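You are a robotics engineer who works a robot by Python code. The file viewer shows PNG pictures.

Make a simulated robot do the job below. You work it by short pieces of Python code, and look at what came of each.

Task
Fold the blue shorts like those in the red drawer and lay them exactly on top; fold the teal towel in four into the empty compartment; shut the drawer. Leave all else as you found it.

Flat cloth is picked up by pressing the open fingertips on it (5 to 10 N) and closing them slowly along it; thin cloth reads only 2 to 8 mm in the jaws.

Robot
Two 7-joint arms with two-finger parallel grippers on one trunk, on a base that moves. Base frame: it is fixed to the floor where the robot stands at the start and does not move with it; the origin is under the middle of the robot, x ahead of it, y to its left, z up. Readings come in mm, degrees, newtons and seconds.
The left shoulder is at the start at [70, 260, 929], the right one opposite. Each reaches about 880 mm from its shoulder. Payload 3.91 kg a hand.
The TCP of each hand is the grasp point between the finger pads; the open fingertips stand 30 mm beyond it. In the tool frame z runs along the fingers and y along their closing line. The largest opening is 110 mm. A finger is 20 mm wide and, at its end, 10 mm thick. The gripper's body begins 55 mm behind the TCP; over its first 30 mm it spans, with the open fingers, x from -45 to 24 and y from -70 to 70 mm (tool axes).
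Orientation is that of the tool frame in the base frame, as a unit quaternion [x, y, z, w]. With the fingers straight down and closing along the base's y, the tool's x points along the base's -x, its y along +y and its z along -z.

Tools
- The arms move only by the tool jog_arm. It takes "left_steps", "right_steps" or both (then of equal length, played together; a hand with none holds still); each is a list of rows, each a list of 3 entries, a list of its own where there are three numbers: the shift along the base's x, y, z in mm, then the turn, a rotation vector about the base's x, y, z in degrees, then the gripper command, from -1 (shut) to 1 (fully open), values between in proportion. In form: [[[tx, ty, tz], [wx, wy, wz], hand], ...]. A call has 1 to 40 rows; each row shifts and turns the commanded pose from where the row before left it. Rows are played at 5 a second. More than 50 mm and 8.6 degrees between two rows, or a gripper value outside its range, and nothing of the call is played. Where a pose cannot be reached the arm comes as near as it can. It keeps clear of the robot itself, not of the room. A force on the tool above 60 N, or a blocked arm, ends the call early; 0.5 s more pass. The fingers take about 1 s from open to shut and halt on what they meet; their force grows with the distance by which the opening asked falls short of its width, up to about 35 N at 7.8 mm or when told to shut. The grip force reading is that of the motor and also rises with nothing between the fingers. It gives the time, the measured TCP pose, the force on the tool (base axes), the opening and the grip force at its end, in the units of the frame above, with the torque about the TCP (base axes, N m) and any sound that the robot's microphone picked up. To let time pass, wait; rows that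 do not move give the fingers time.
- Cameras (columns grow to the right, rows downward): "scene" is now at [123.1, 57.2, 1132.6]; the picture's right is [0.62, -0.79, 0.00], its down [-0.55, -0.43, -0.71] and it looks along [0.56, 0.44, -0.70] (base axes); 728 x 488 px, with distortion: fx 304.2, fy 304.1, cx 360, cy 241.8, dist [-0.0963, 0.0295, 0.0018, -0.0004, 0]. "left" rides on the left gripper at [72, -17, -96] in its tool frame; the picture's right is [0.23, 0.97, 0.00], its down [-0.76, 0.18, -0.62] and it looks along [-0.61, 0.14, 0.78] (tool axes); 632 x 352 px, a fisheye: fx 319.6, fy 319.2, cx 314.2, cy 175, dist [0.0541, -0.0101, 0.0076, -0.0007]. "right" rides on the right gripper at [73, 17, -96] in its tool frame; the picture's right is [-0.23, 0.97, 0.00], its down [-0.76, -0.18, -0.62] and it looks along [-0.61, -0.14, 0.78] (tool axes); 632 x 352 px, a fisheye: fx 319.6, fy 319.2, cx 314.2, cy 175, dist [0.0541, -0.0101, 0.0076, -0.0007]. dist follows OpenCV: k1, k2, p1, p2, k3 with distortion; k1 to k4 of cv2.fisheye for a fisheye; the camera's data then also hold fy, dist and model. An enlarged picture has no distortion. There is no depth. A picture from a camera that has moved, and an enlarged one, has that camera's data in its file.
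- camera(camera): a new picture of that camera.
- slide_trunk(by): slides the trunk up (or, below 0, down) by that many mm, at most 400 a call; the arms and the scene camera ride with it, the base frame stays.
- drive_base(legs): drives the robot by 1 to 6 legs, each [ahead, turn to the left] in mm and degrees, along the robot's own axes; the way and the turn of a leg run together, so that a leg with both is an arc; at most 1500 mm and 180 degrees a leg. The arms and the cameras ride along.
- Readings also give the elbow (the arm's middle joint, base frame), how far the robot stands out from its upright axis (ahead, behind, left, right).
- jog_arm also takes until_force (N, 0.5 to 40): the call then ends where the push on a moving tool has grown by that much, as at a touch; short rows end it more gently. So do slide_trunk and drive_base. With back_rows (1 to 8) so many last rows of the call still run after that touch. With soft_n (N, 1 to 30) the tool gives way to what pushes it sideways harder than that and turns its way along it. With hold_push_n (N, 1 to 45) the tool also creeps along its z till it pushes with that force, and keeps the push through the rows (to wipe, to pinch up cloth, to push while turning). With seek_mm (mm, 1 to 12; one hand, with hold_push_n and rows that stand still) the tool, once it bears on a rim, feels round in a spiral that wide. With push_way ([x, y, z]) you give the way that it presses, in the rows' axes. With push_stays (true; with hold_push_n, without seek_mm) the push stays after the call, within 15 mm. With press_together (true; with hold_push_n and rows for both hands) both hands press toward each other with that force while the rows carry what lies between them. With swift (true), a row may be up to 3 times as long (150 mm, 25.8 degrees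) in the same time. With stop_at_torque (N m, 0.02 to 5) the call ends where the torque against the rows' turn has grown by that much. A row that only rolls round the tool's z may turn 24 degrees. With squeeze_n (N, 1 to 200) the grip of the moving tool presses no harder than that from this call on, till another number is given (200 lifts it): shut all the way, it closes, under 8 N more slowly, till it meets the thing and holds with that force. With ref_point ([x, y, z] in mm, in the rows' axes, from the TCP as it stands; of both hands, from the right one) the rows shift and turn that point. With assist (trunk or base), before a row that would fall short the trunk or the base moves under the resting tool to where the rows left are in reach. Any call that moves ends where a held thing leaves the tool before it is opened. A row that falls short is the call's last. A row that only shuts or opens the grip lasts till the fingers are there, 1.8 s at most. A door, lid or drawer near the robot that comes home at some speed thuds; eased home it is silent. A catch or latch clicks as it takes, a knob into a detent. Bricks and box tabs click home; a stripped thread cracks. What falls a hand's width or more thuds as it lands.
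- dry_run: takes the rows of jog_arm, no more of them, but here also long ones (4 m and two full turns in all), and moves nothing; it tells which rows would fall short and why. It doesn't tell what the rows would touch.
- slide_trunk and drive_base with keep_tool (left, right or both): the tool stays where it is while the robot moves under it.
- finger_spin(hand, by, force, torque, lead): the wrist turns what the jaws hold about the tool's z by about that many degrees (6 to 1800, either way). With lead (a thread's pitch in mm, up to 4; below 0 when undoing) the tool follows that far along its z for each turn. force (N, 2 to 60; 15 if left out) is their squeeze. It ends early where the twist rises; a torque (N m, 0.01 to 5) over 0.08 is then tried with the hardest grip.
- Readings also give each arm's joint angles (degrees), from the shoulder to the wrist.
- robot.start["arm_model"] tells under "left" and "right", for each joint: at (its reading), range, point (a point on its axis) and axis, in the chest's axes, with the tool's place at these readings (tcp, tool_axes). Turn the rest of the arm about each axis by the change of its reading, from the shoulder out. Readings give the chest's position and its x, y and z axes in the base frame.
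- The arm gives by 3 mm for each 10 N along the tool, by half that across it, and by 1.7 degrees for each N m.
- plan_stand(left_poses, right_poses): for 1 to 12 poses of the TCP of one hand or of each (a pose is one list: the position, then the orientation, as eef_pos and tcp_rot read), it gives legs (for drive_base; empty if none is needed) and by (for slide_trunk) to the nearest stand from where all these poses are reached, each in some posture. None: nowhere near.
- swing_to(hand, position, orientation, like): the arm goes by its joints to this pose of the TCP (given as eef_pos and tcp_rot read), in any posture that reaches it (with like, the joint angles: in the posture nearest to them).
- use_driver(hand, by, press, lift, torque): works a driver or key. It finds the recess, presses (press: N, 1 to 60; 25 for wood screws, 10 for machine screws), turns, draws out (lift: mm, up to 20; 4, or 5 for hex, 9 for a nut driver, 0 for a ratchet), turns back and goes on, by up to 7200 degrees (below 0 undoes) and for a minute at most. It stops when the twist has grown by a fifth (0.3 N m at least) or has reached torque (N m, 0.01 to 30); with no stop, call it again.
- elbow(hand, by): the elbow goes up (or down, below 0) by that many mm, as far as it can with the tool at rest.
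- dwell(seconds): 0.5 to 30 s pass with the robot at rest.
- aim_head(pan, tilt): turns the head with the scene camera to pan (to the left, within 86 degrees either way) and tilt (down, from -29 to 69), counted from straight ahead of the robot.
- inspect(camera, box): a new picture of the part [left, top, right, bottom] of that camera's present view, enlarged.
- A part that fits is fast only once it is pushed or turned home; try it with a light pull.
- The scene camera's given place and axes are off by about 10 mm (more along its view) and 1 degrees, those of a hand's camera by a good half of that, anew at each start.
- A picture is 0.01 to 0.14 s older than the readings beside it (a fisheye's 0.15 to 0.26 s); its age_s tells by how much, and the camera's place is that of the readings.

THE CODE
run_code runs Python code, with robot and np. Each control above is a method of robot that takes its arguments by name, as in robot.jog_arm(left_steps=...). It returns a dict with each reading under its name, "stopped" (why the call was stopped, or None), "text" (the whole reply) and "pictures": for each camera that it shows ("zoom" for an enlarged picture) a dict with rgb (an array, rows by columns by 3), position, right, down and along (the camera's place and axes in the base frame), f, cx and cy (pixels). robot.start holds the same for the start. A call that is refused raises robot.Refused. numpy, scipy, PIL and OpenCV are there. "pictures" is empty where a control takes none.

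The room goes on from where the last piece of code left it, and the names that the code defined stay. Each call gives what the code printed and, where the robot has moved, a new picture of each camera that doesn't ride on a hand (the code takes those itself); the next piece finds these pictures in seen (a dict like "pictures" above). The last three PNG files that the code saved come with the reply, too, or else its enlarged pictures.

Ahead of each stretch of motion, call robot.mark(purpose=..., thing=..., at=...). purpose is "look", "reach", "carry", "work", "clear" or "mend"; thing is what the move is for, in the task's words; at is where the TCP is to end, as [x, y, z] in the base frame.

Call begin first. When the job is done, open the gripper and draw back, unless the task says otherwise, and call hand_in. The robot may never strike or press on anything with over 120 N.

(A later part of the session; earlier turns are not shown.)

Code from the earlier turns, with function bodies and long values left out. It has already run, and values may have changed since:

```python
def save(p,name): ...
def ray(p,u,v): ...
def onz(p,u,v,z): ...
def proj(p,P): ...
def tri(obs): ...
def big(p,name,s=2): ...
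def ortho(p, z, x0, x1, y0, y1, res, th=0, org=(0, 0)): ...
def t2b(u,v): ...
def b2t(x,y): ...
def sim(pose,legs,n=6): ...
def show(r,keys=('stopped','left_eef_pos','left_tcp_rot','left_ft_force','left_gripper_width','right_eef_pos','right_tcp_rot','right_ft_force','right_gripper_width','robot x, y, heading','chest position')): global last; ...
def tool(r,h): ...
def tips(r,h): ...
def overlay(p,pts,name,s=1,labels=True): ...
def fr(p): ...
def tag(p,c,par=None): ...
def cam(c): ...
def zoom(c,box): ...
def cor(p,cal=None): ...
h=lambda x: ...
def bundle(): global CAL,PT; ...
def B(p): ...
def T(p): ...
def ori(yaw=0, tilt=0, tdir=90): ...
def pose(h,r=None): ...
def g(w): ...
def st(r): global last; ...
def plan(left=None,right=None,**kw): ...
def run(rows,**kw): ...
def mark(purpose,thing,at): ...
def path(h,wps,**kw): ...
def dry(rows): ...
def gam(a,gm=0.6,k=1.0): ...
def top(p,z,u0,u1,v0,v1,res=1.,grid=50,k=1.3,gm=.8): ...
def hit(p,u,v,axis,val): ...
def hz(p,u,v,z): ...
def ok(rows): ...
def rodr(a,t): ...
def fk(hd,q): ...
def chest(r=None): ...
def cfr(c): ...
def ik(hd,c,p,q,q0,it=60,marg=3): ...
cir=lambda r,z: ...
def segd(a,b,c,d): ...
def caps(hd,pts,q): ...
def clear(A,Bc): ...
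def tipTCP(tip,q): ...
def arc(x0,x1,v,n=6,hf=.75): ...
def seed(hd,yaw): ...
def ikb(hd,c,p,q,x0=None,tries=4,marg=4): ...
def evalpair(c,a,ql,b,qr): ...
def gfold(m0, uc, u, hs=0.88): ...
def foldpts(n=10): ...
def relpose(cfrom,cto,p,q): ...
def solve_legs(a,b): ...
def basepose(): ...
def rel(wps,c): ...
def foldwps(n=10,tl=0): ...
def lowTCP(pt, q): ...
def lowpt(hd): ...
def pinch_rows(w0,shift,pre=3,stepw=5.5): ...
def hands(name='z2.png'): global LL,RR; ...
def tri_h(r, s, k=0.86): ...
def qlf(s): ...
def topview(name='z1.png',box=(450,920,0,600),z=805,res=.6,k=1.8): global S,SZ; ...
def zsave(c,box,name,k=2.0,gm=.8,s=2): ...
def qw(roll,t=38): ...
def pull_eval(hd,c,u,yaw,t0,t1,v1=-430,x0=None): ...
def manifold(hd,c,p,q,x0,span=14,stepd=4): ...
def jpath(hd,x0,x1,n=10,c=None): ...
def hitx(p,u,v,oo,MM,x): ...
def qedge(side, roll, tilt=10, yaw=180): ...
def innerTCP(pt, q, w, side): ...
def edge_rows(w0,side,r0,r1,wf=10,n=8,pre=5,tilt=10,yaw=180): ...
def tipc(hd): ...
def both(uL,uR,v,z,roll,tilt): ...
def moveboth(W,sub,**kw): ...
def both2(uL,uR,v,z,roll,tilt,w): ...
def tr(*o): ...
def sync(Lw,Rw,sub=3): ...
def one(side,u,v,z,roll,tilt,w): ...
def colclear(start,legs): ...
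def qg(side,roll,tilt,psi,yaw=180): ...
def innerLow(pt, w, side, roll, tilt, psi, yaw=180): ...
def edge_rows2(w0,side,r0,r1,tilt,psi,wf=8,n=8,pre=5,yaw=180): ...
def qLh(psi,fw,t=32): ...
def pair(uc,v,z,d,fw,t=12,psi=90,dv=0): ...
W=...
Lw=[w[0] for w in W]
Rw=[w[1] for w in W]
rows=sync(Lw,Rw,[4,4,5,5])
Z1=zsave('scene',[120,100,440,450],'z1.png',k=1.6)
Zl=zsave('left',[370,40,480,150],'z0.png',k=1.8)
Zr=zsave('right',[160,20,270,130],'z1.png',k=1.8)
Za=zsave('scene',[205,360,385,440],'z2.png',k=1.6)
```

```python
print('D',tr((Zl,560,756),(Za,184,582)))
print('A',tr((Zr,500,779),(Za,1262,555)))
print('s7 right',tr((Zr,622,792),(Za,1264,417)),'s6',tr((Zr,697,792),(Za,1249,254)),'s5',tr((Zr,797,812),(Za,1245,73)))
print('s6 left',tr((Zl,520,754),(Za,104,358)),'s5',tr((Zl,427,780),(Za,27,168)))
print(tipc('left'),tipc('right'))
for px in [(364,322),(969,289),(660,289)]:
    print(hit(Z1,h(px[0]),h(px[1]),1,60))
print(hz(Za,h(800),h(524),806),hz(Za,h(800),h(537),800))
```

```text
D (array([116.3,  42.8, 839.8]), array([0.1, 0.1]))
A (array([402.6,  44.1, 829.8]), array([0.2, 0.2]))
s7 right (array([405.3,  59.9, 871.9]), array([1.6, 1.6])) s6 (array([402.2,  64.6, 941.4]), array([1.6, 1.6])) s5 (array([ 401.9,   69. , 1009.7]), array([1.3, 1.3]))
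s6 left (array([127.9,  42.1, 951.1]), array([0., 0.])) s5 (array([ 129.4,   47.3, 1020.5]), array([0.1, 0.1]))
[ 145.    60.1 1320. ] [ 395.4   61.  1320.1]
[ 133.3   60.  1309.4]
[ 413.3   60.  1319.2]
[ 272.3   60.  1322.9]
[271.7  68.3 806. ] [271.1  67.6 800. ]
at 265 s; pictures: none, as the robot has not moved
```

```python
W=[pair(270,30,1298,251,28),pair(270,75,1272,252,28),pair(270,130,1238,253,28),pair(270,230,1142,254,28),pair(270,320,1050,254,28)]
Lw=[w[0] for w in W];Rw=[w[1] for w in W]
rows=sync(Lw,Rw,[2,2,2,4,4])
for hd,w in(('left',Lw),('right',Rw)):
    x=np.array(last[hd+'_joint angles'])
    for p,q,_ in w:
        x,e,pts=ikb(hd,chest(),p,q,x);print(hd,np.round(x),round(e,1),np.round(pts[3]))
if ok(rows):
    mark('work','teal towel',Lw[-1][0]);r=run(rows)
    hands();topview('z1.png',box=(40,520,-40,400),z=803,res=.45)
```

```text
left [ 154.   48. -110.  130.  -69.   25.  -95.] 0.0 [-131. -213. 1513.]
left [ 148.   47. -113.  125.  -66.   18. -100.] 0.0 [-124. -182. 1501.]
left [ 140.   44. -116.  117.  -63.   13. -107.] 0.0 [-112. -145. 1484.]
left [ 123.   39. -120.  100.  -53.    5. -119.] 0.0 [ -82.  -74. 1429.]
left [ 109.   30. -123.   77.  -43.    8. -130.] 0.0 [ -32.  -16. 1364.]
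right [142.  11. -93. 115. -69.  18. -72.] 0.0 [ 697. -122. 1567.]
right [137.  10. -97. 110. -67.  14. -78.] 0.0 [ 693.  -96. 1544.]
right [ 131.    9. -102.  103.  -65.   10.  -86.] 0.0 [ 686.  -67. 1514.]
right [ 118.    5. -111.   85.  -57.    4. -100.] 0.0 [ 664.  -15. 1438.]
right [ 105.   -2. -119.   59.  -47.    8. -115.] 0.1 [ 616.   13. 1353.]
14 rows: every row is in reach
t 269.1 stopped None base [ 388.1 -423.4] 88.9 chest z 1271.2
  left [ 136.6  307.2 1075.4] z [0.21, 0.46, -0.86] y [-0.0, -0.88, -0.47] F [-0.   0.2 -1.9] w 1.8 gf 35.0 J [108, 30, -123, 76, -42, 8, -130]
  right [ 403.   305.4 1076.1] z [-0.21, 0.46, -0.86] y [-0.0, 0.88, 0.47] F [-0.2  0.1 -0.3] w 2.4 gf 34.7 J [105, -2, -120, 59, -47, 8, -114]
   ["left joints allow a turn about the tool's z of: [50.0, -330.0]", "right joints allow a turn about the tool's z of: [360.0, -80.0]", 'stops so far: 1, the hardest at 76 N']
at 270 s; pictures: scene, z2.png, z1.png
```

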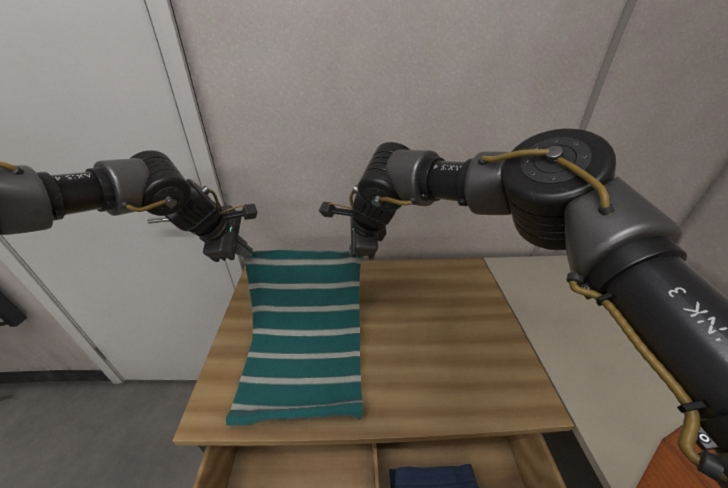

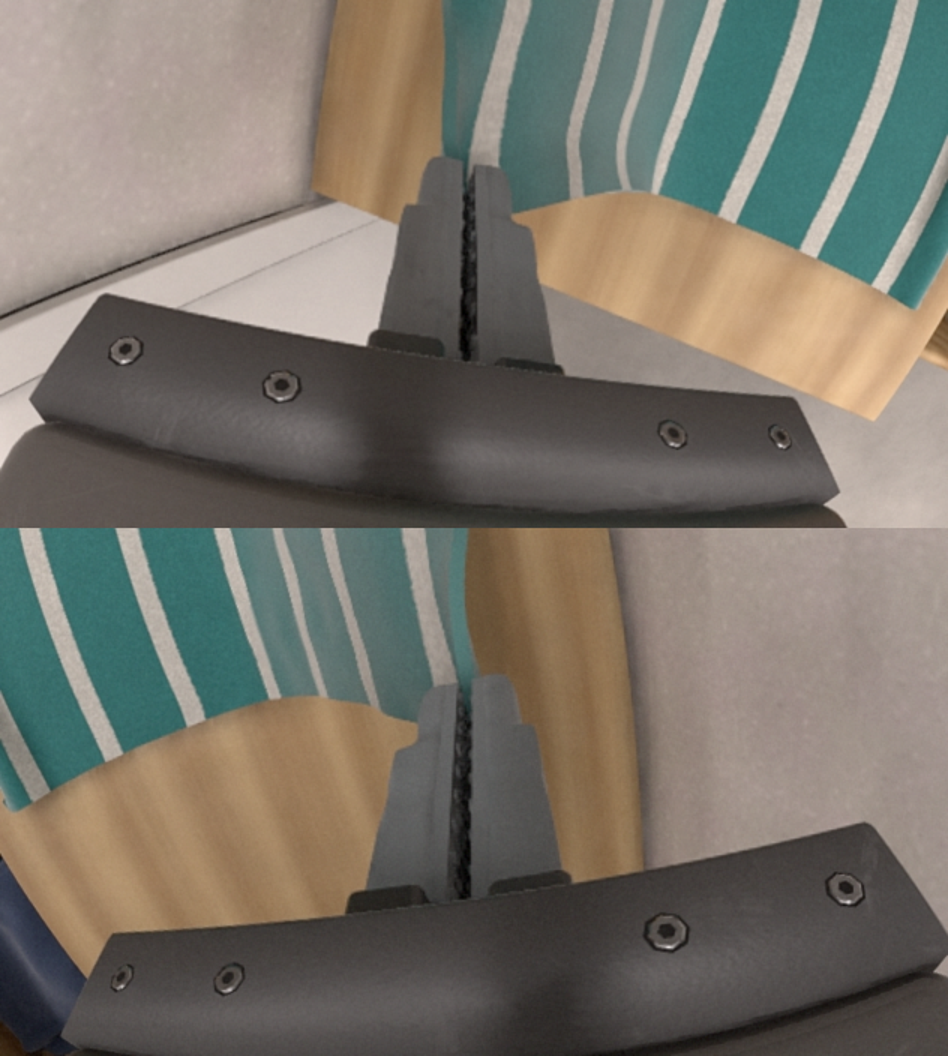

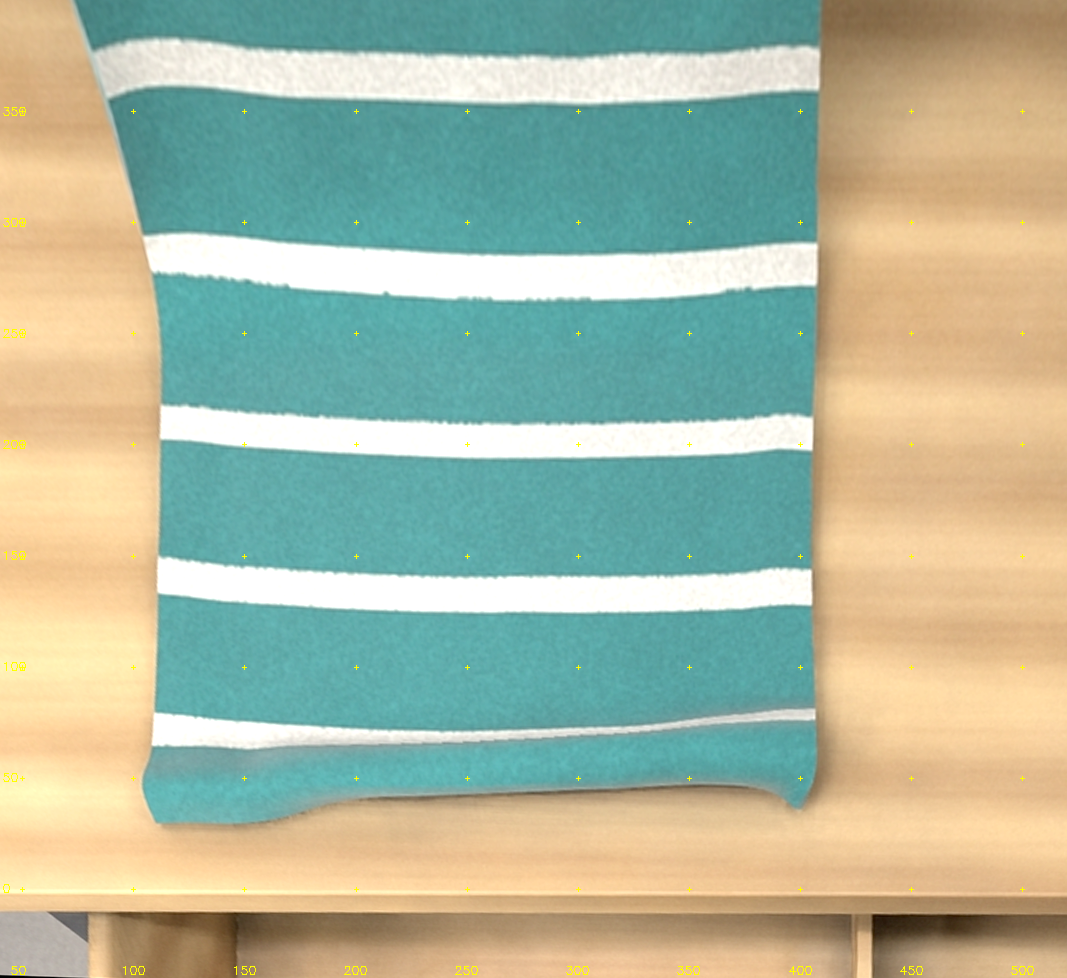

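```python
Za=zsave('scene',[215,385,375,440],'z2.png',k=1.6)
Zl=zsave('left',[560,140,632,225],'z0.png',k=1.8)
Zr=zsave('right',[0,130,70,205],'z1.png',k=1.8)
```

```text
at 270 s; pictures: z2.png, z0.png, z1.png
```

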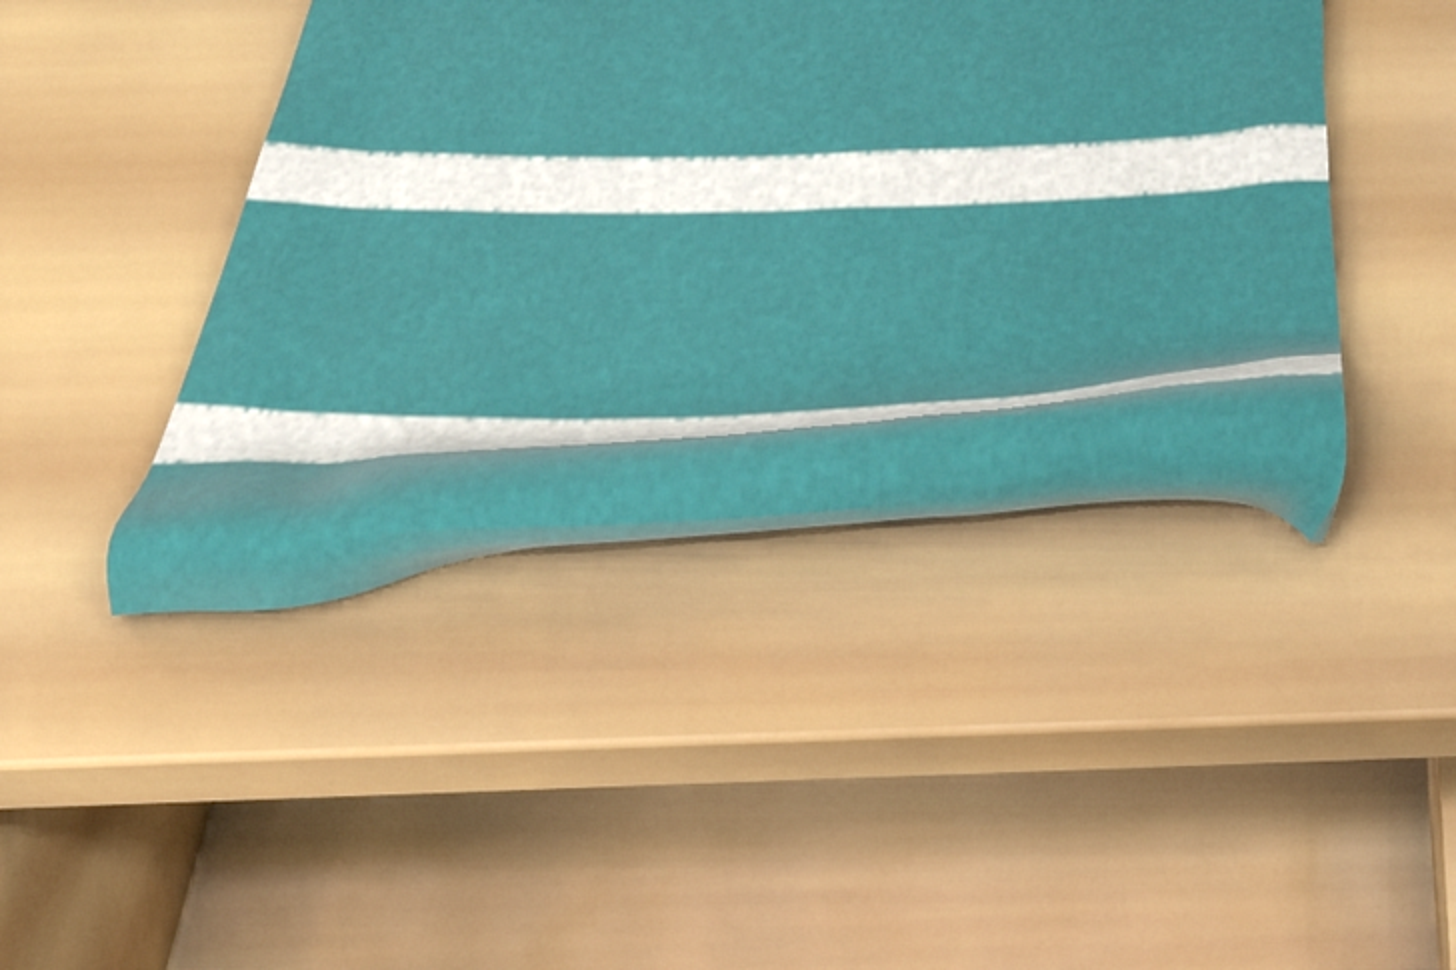

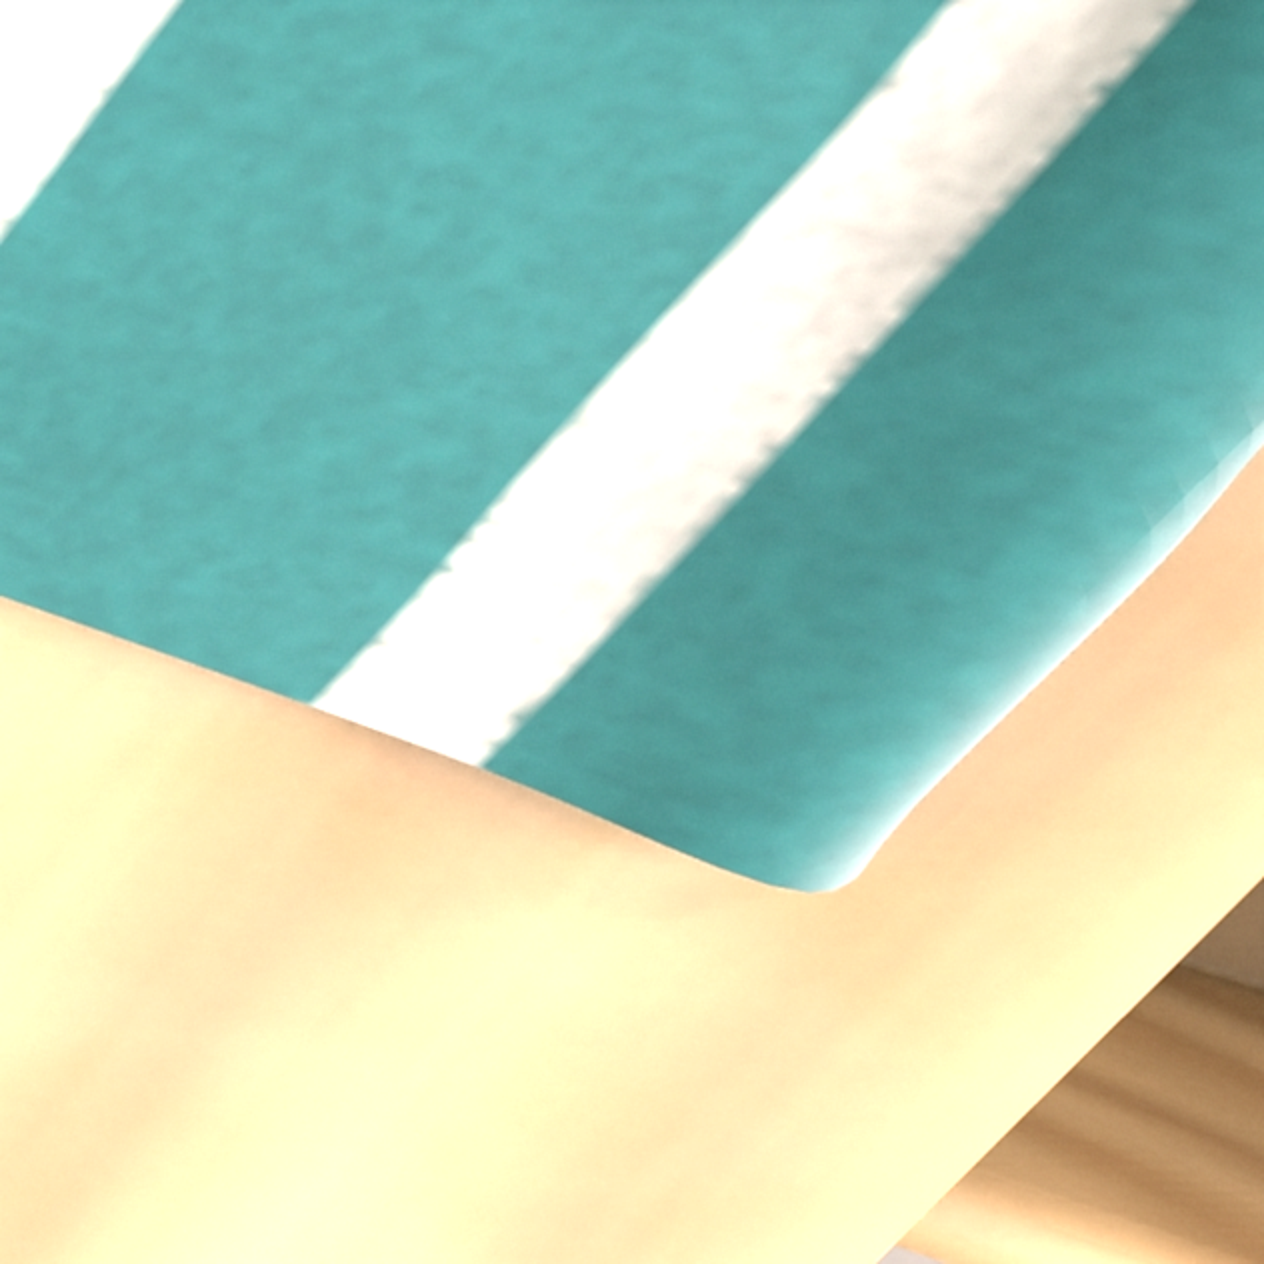

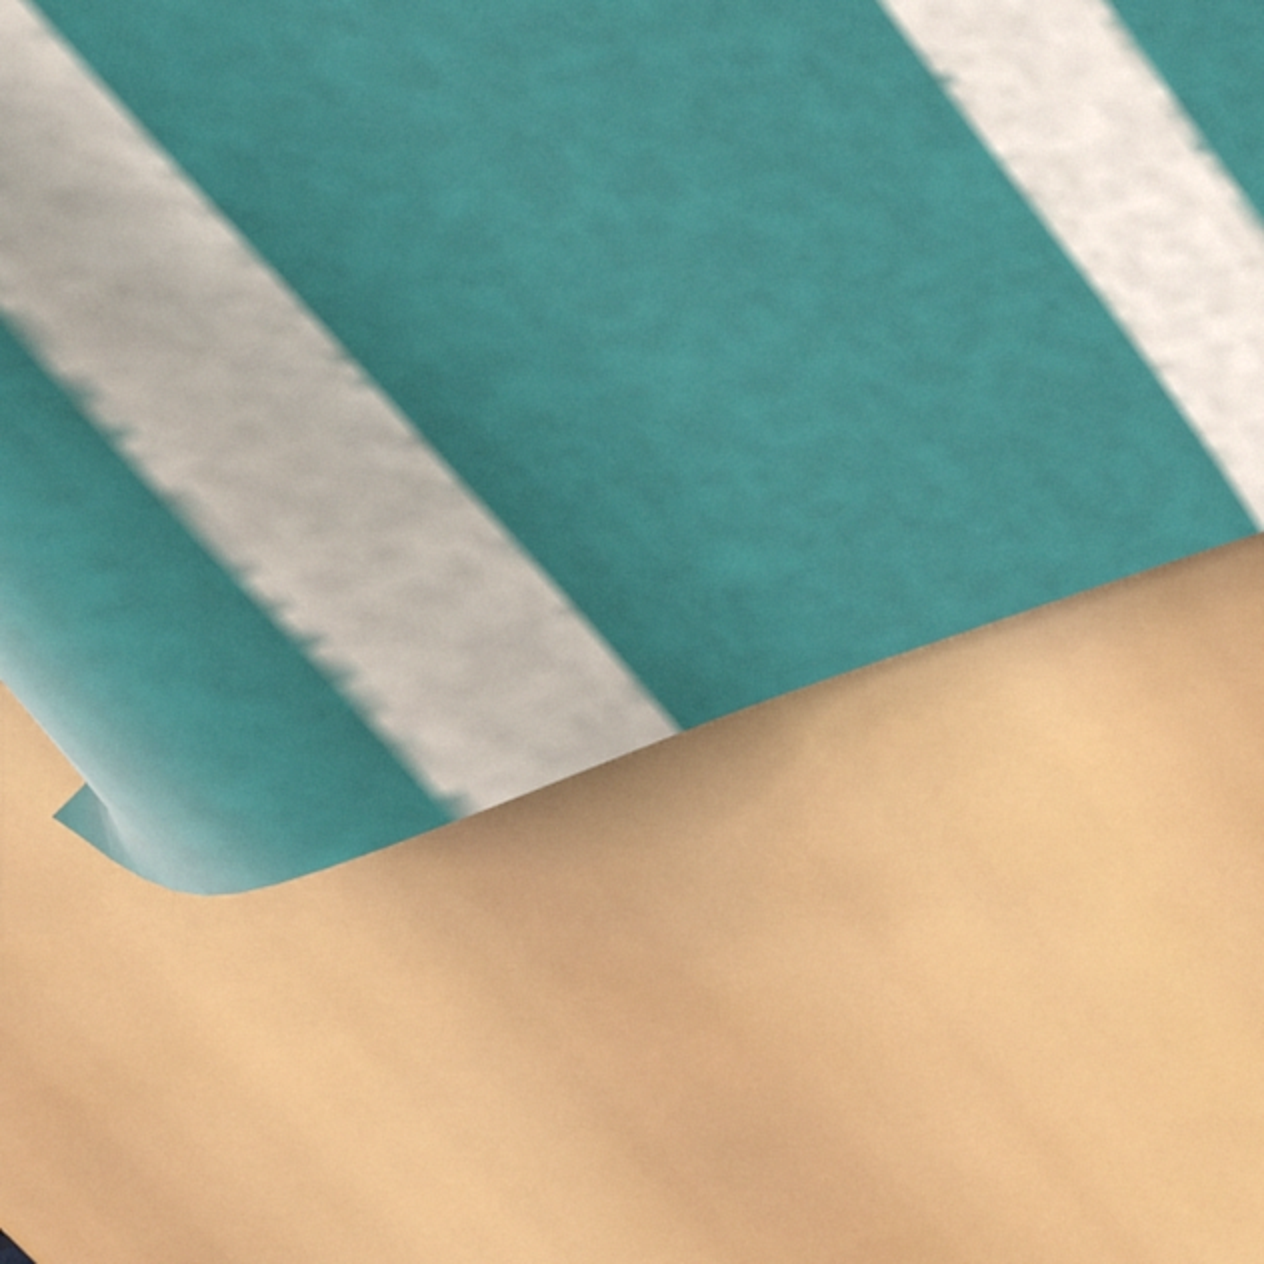

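```python
W=[pair(268,356,1108,254,30)]
Lw=[w[0] for w in W];Rw=[w[1] for w in W]
rows=sync(Lw,Rw,[4])
if ok(rows):
    mark('work','teal towel',Lw[-1][0]);r=run(rows)
    hands();topview('z1.png',box=(40,520,-40,400),z=803,res=.45)
    Za=zsave('scene',[215,370,375,440],'z0.png',k=1.6)
```

```text
4 rows: every row is in reach
t 272.3 stopped None base [ 388.1 -423.4] 88.9 chest z 1271.2
  left [ 134.9  341.2 1133.5] z [0.21, 0.49, -0.85] y [-0.0, -0.87, -0.5] F [-0.2  0.1 -2.2] w 1.8 gf 34.7 J [112, 26, -123, 66, -45, 16, -133]
  right [ 401.2  341.5 1132.9] z [-0.2, 0.49, -0.85] y [0.01, 0.87, 0.5] F [-0.2 -0.1 -0.5] w 2.4 gf 34.7 J [108, -7, -122, 44, -48, 18, -119]
   ["left joints allow a turn about the tool's z of: [50.0, -340.0]", "right joints allow a turn about the tool's z of: [360.0, -70.0]", 'stops so far: 1, the hardest at 76 N']
at 273 s; pictures: scene, z2.png, z1.png, z0.png
```

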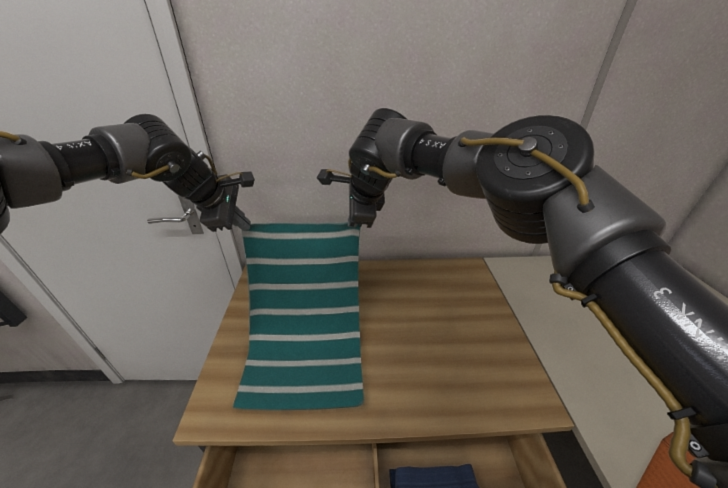

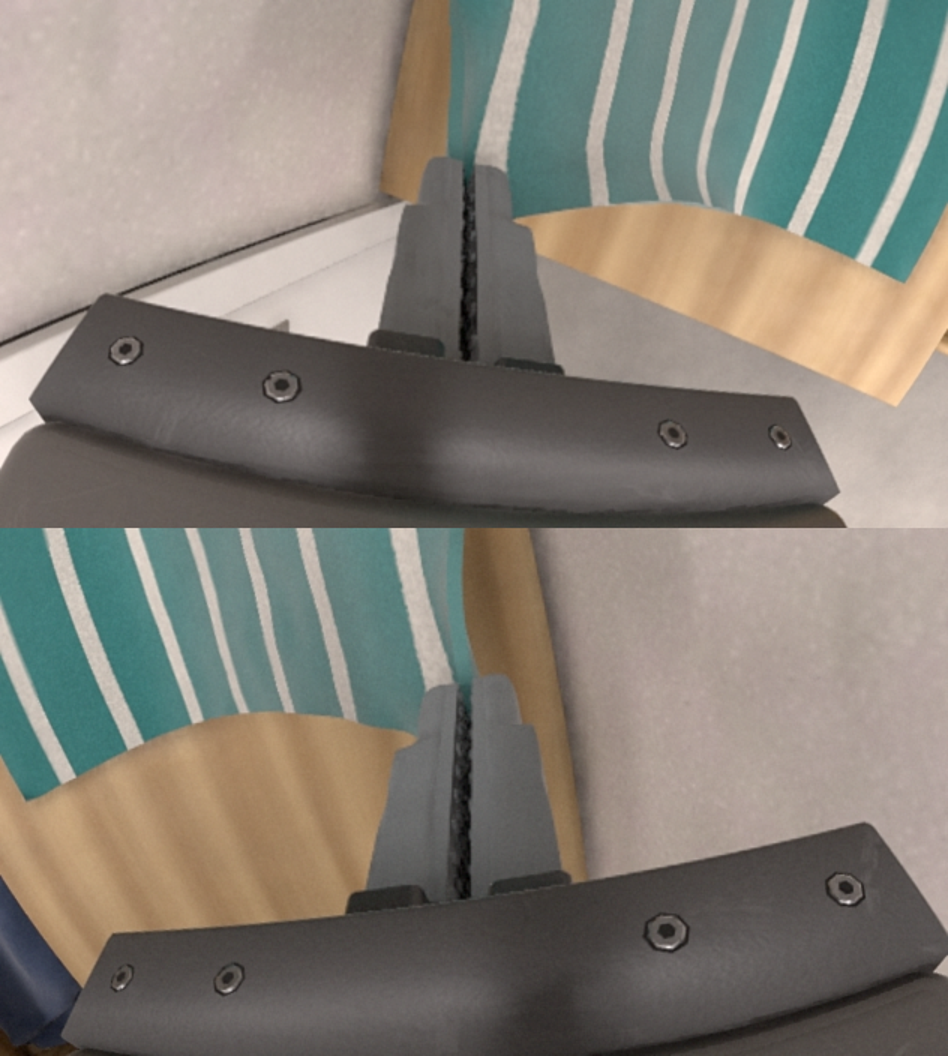

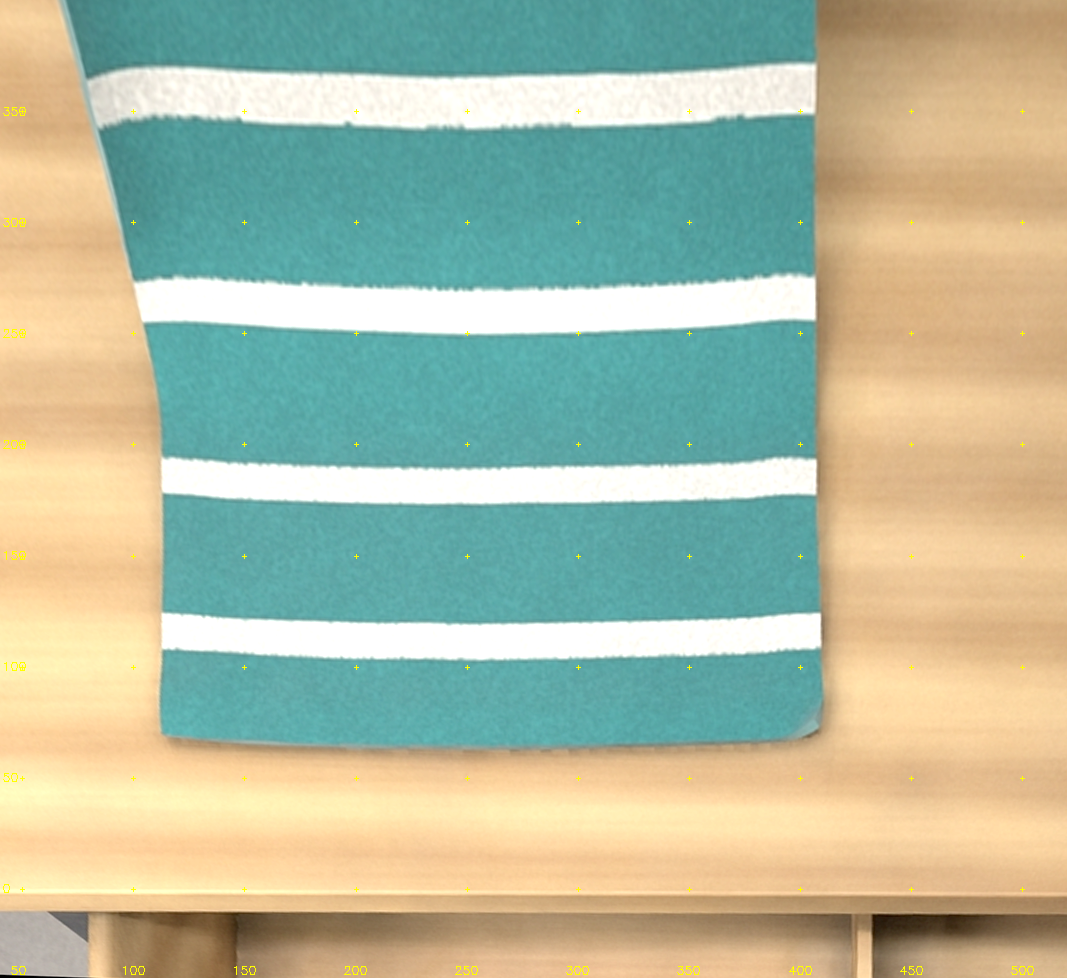

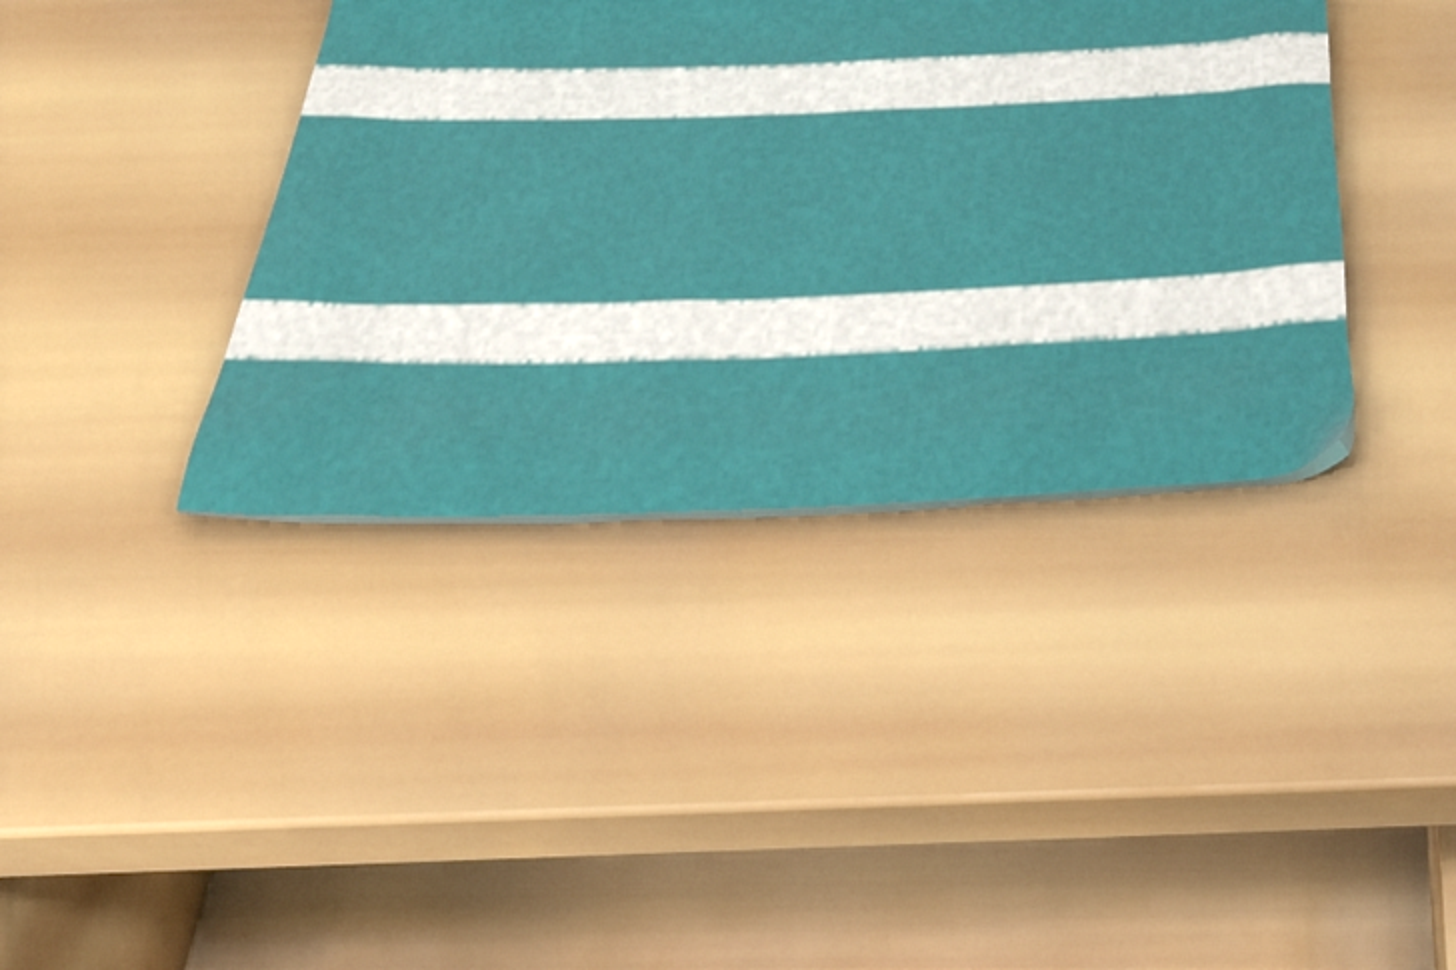

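```python
W=[pair(266,350,1062,254,30),pair(265,305,1042,255,30),pair(264,220,1000,255,30),pair(264,145,925,256,32),pair(264,92,850,256,34)]
Lw=[w[0] for w in W];Rw=[w[1] for w in W]
rows=sync(Lw,Rw,[2,2,3,4,4])
for hd,w in(('left',Lw),('right',Rw)):
    x=np.array(last[hd+'_joint angles'])
    for p,q,_ in w:
        x,e,pts=ikb(hd,chest(),p,q,x);print(hd,np.round(x),round(e,1),np.round(pts[3]))
if ok(rows):
    mark('work','teal towel',Lw[-1][0]);r=run(rows)
    hands();topview('z1.png',box=(40,520,-40,400),z=808,res=.45)
```

```text
left [ 108.   28. -123.   69.  -42.   11. -133.] 0.0 [ -17.   -8. 1361.]
left [ 108.   34. -122.   83.  -41.    2. -129.] 0.0 [ -52.  -26. 1360.]
left [ 107.   42. -123.  104.  -41.  -12. -123.] 0.0 [ -99.  -52. 1345.]
left [  99.   47. -127.  117.  -33.  -30. -126.] 0.0 [-125.  -66. 1295.]
left [  85.   50. -129.  120.  -17.  -43. -139.] 0.0 [-138.  -81. 1229.]
right [ 104.   -6. -122.   48.  -46.   13. -118.] 0.0 [ 591.   11. 1345.]
right [ 105.   -0. -118.   66.  -47.    1. -112.] 0.0 [ 628.   14. 1352.]
right [ 103.    5. -116.   89.  -50.  -14. -100.] 0.0 [ 660.   16. 1345.]
right [  97.    4. -120.  103.  -50.  -32.  -90.] 0.0 [ 655.   22. 1299.]
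right [  87.    1. -125.  106.  -48.  -47.  -87.] 0.0 [ 636.   21. 1236.]
15 rows: every row is in reach
t 276.9 stopped None base [ 388.1 -423.4] 88.9 chest z 1270.9
  left [129.4  74.7 873.9] z [0.21, 0.55, -0.81] y [0.01, -0.83, -0.56] F [-0.2  0.4 -2.1] w 1.8 gf 35.2 J [81, 51, -123, 120, -20, -44, -140]
  right [398.9  75.1 874.2] z [-0.21, 0.55, -0.81] y [-0.0, 0.83, 0.56] F [-0.1 -0.3 -0.2] w 2.4 gf 34.5 J [88, 0, -127, 106, -47, -46, -86]
   ["left joints allow a turn about the tool's z of: [30.0, -320.0]", "right joints allow a turn about the tool's z of: [360.0, -100.0]", 'stops so far: 1, the hardest at 76 N']
at 277 s; pictures: scene, z2.png, z1.png
```

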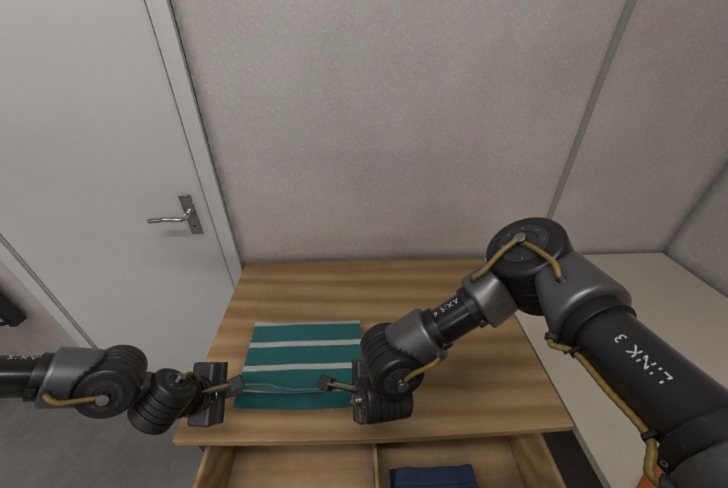

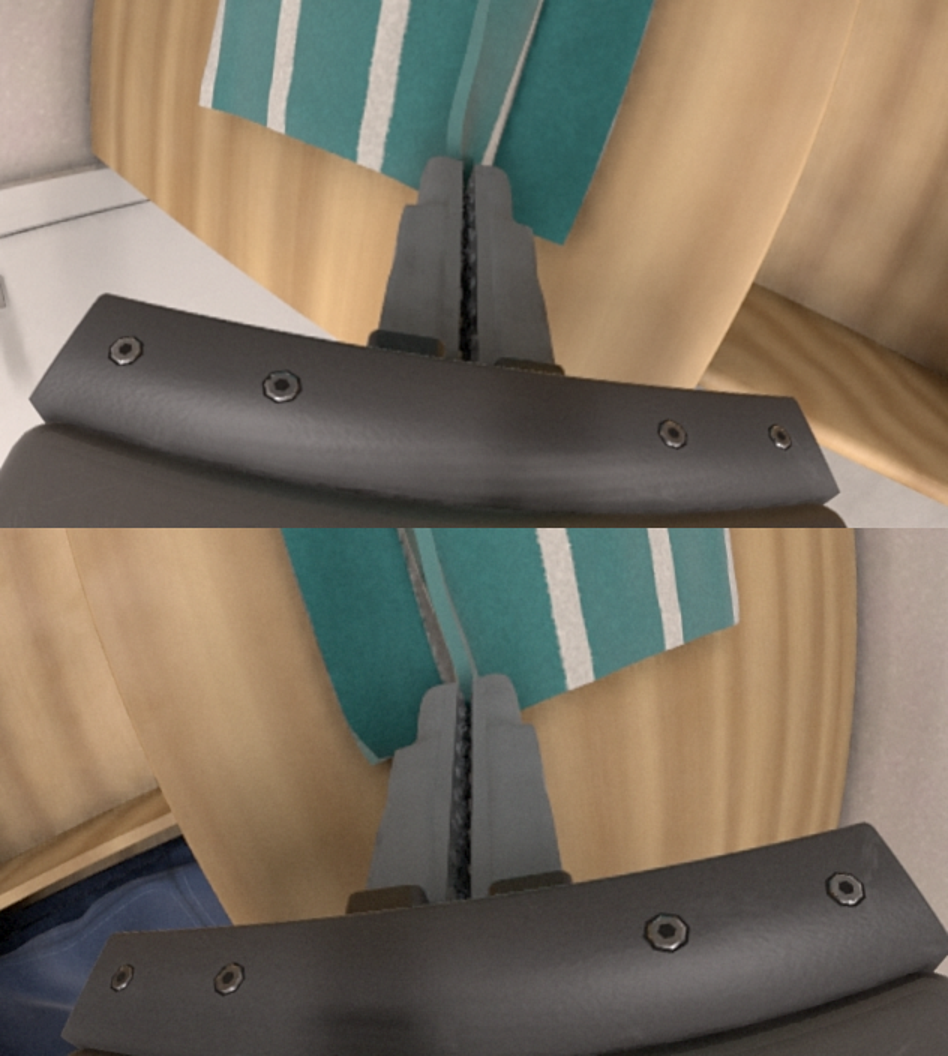

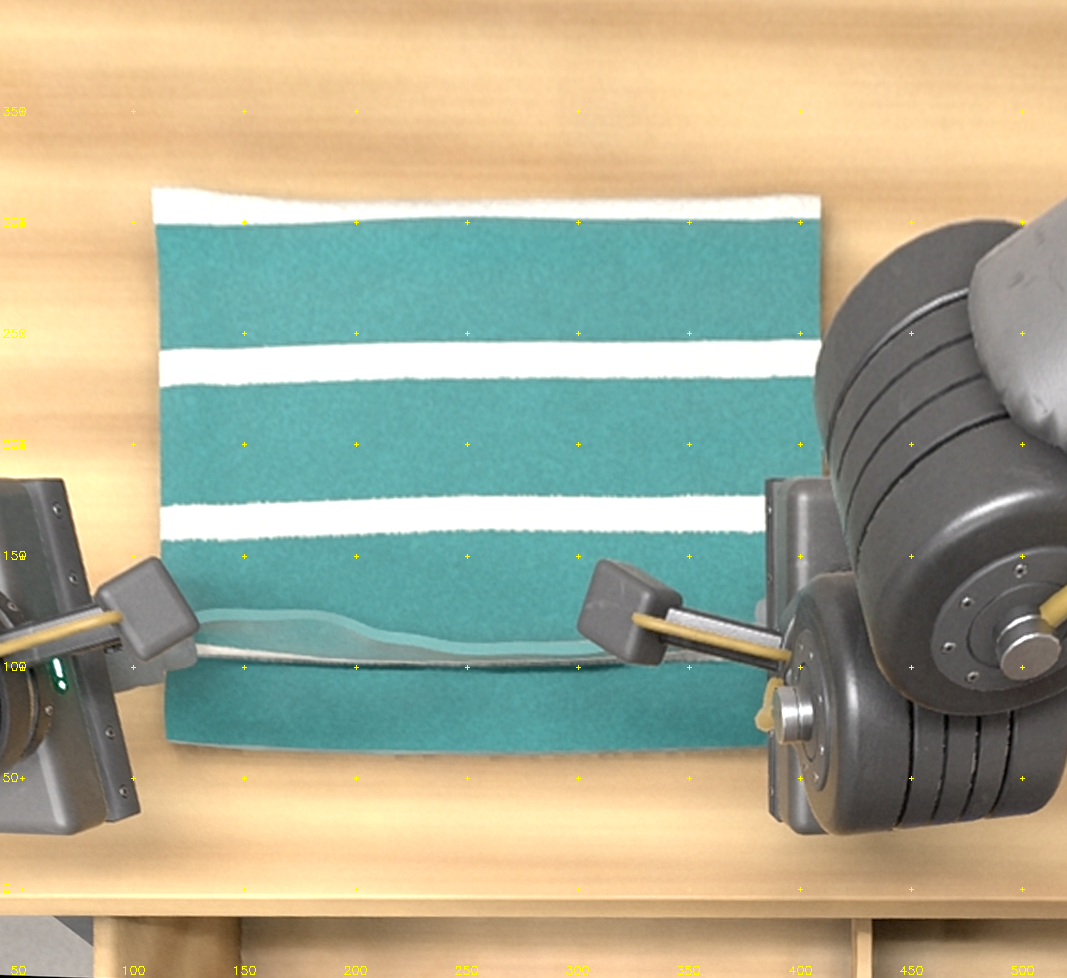

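```python
W=[pair(264,77,833,257,40),pair(264,66,815,258,45)]
Lw=[w[0] for w in W];Rw=[w[1] for w in W]
rows=sync(Lw,Rw,[2,3])
if ok(rows):
    mark('work','teal towel',Lw[-1][0]);r=run(rows)
    print(tipc('left'),tipc('right'))
    hands();topview('z1.png',box=(40,520,-40,400),z=808,res=.45)
```

```text
5 rows: every row is in reach
t 279.0 stopped None base [ 388.1 -423.4] 88.9 chest z 1270.6
  left [129.2  46.5 835.8] z [0.21, 0.69, -0.7] y [-0.0, -0.71, -0.7] F [-0.2  0.3 -2.8] w 1.8 gf 35.2 J [76, 46, -146, 119, 33, -52, -173]
  right [398.3  45.5 836.3] z [-0.21, 0.69, -0.69] y [-0.0, 0.71, 0.71] F [-0.1 -0.2 -0.2] w 2.4 gf 35.1 J [78, -3, -129, 106, -52, -67, -83]
   ["left joints allow a turn about the tool's z of: [0.0, -360.0]", "right joints allow a turn about the tool's z of: [360.0, -110.0]", 'stops so far: 1, the hardest at 76 N']
[135.4  67.1 814.9] [392.1  66.3 815.6]
at 279 s; pictures: scene, z2.png, z1.png
```

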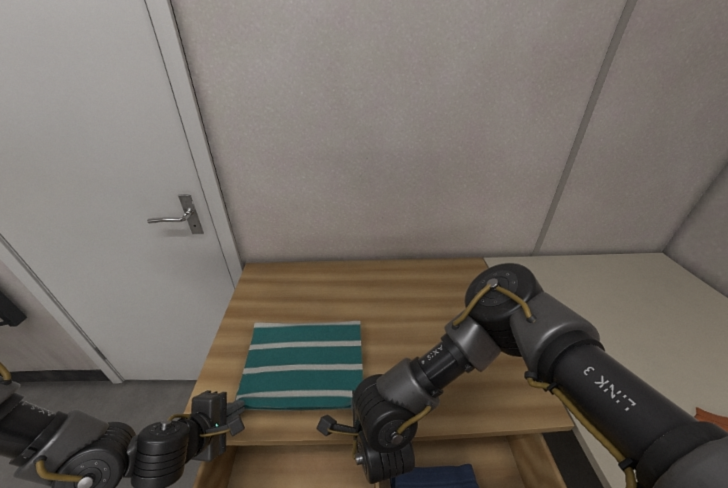

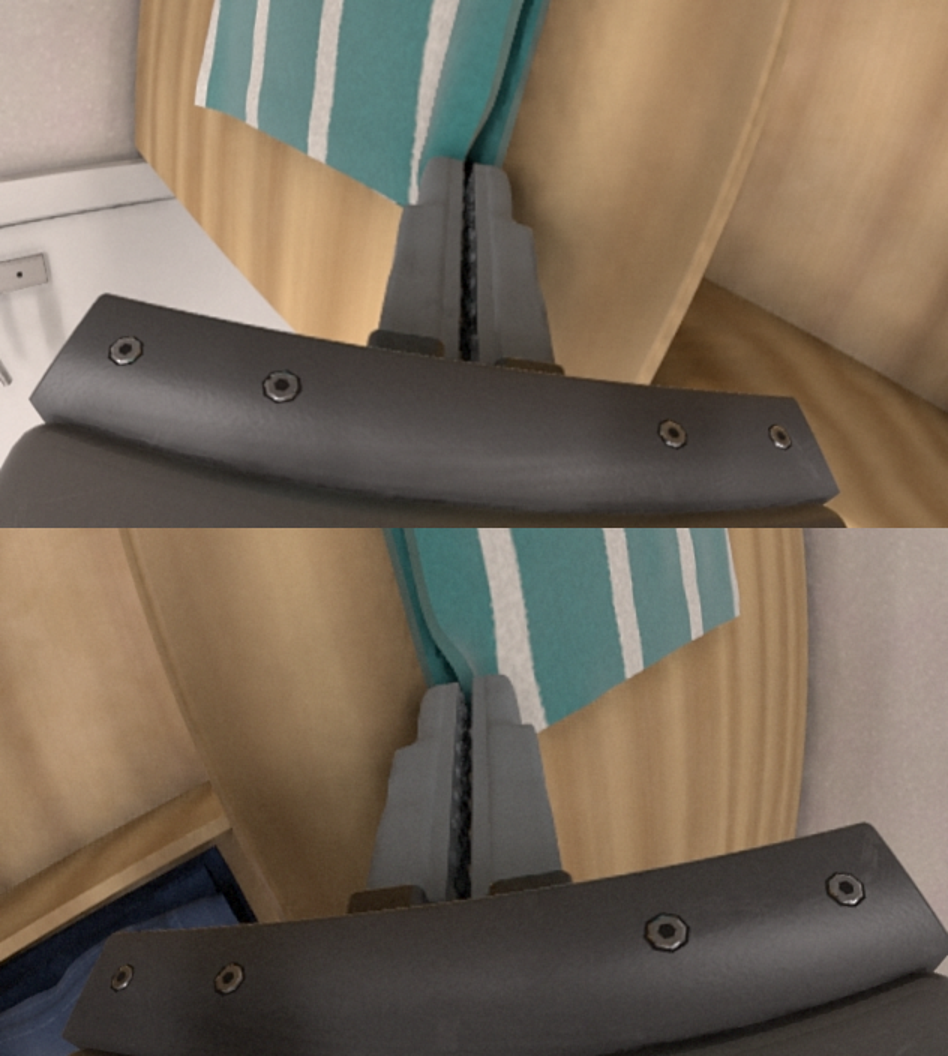

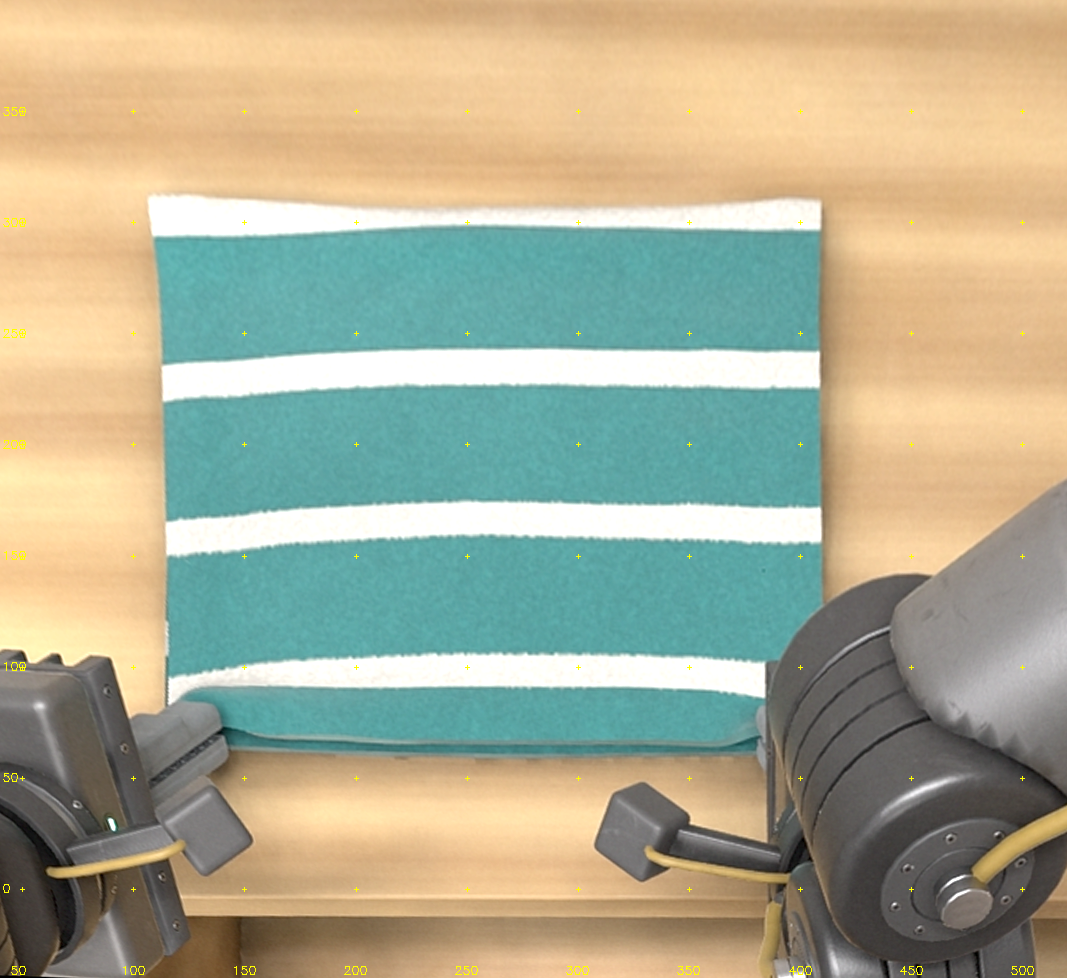

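```python
print(chest(),basepose())
```

```text
(np.float64(388.10163375058903), np.float64(-421.7007136348287), 88.94999999999999, 1270.6) (np.float64(388.12538912536434), np.float64(-423.4469769832871), 88.94999999999999)
at 279 s; pictures: none, as the robot has not moved
```

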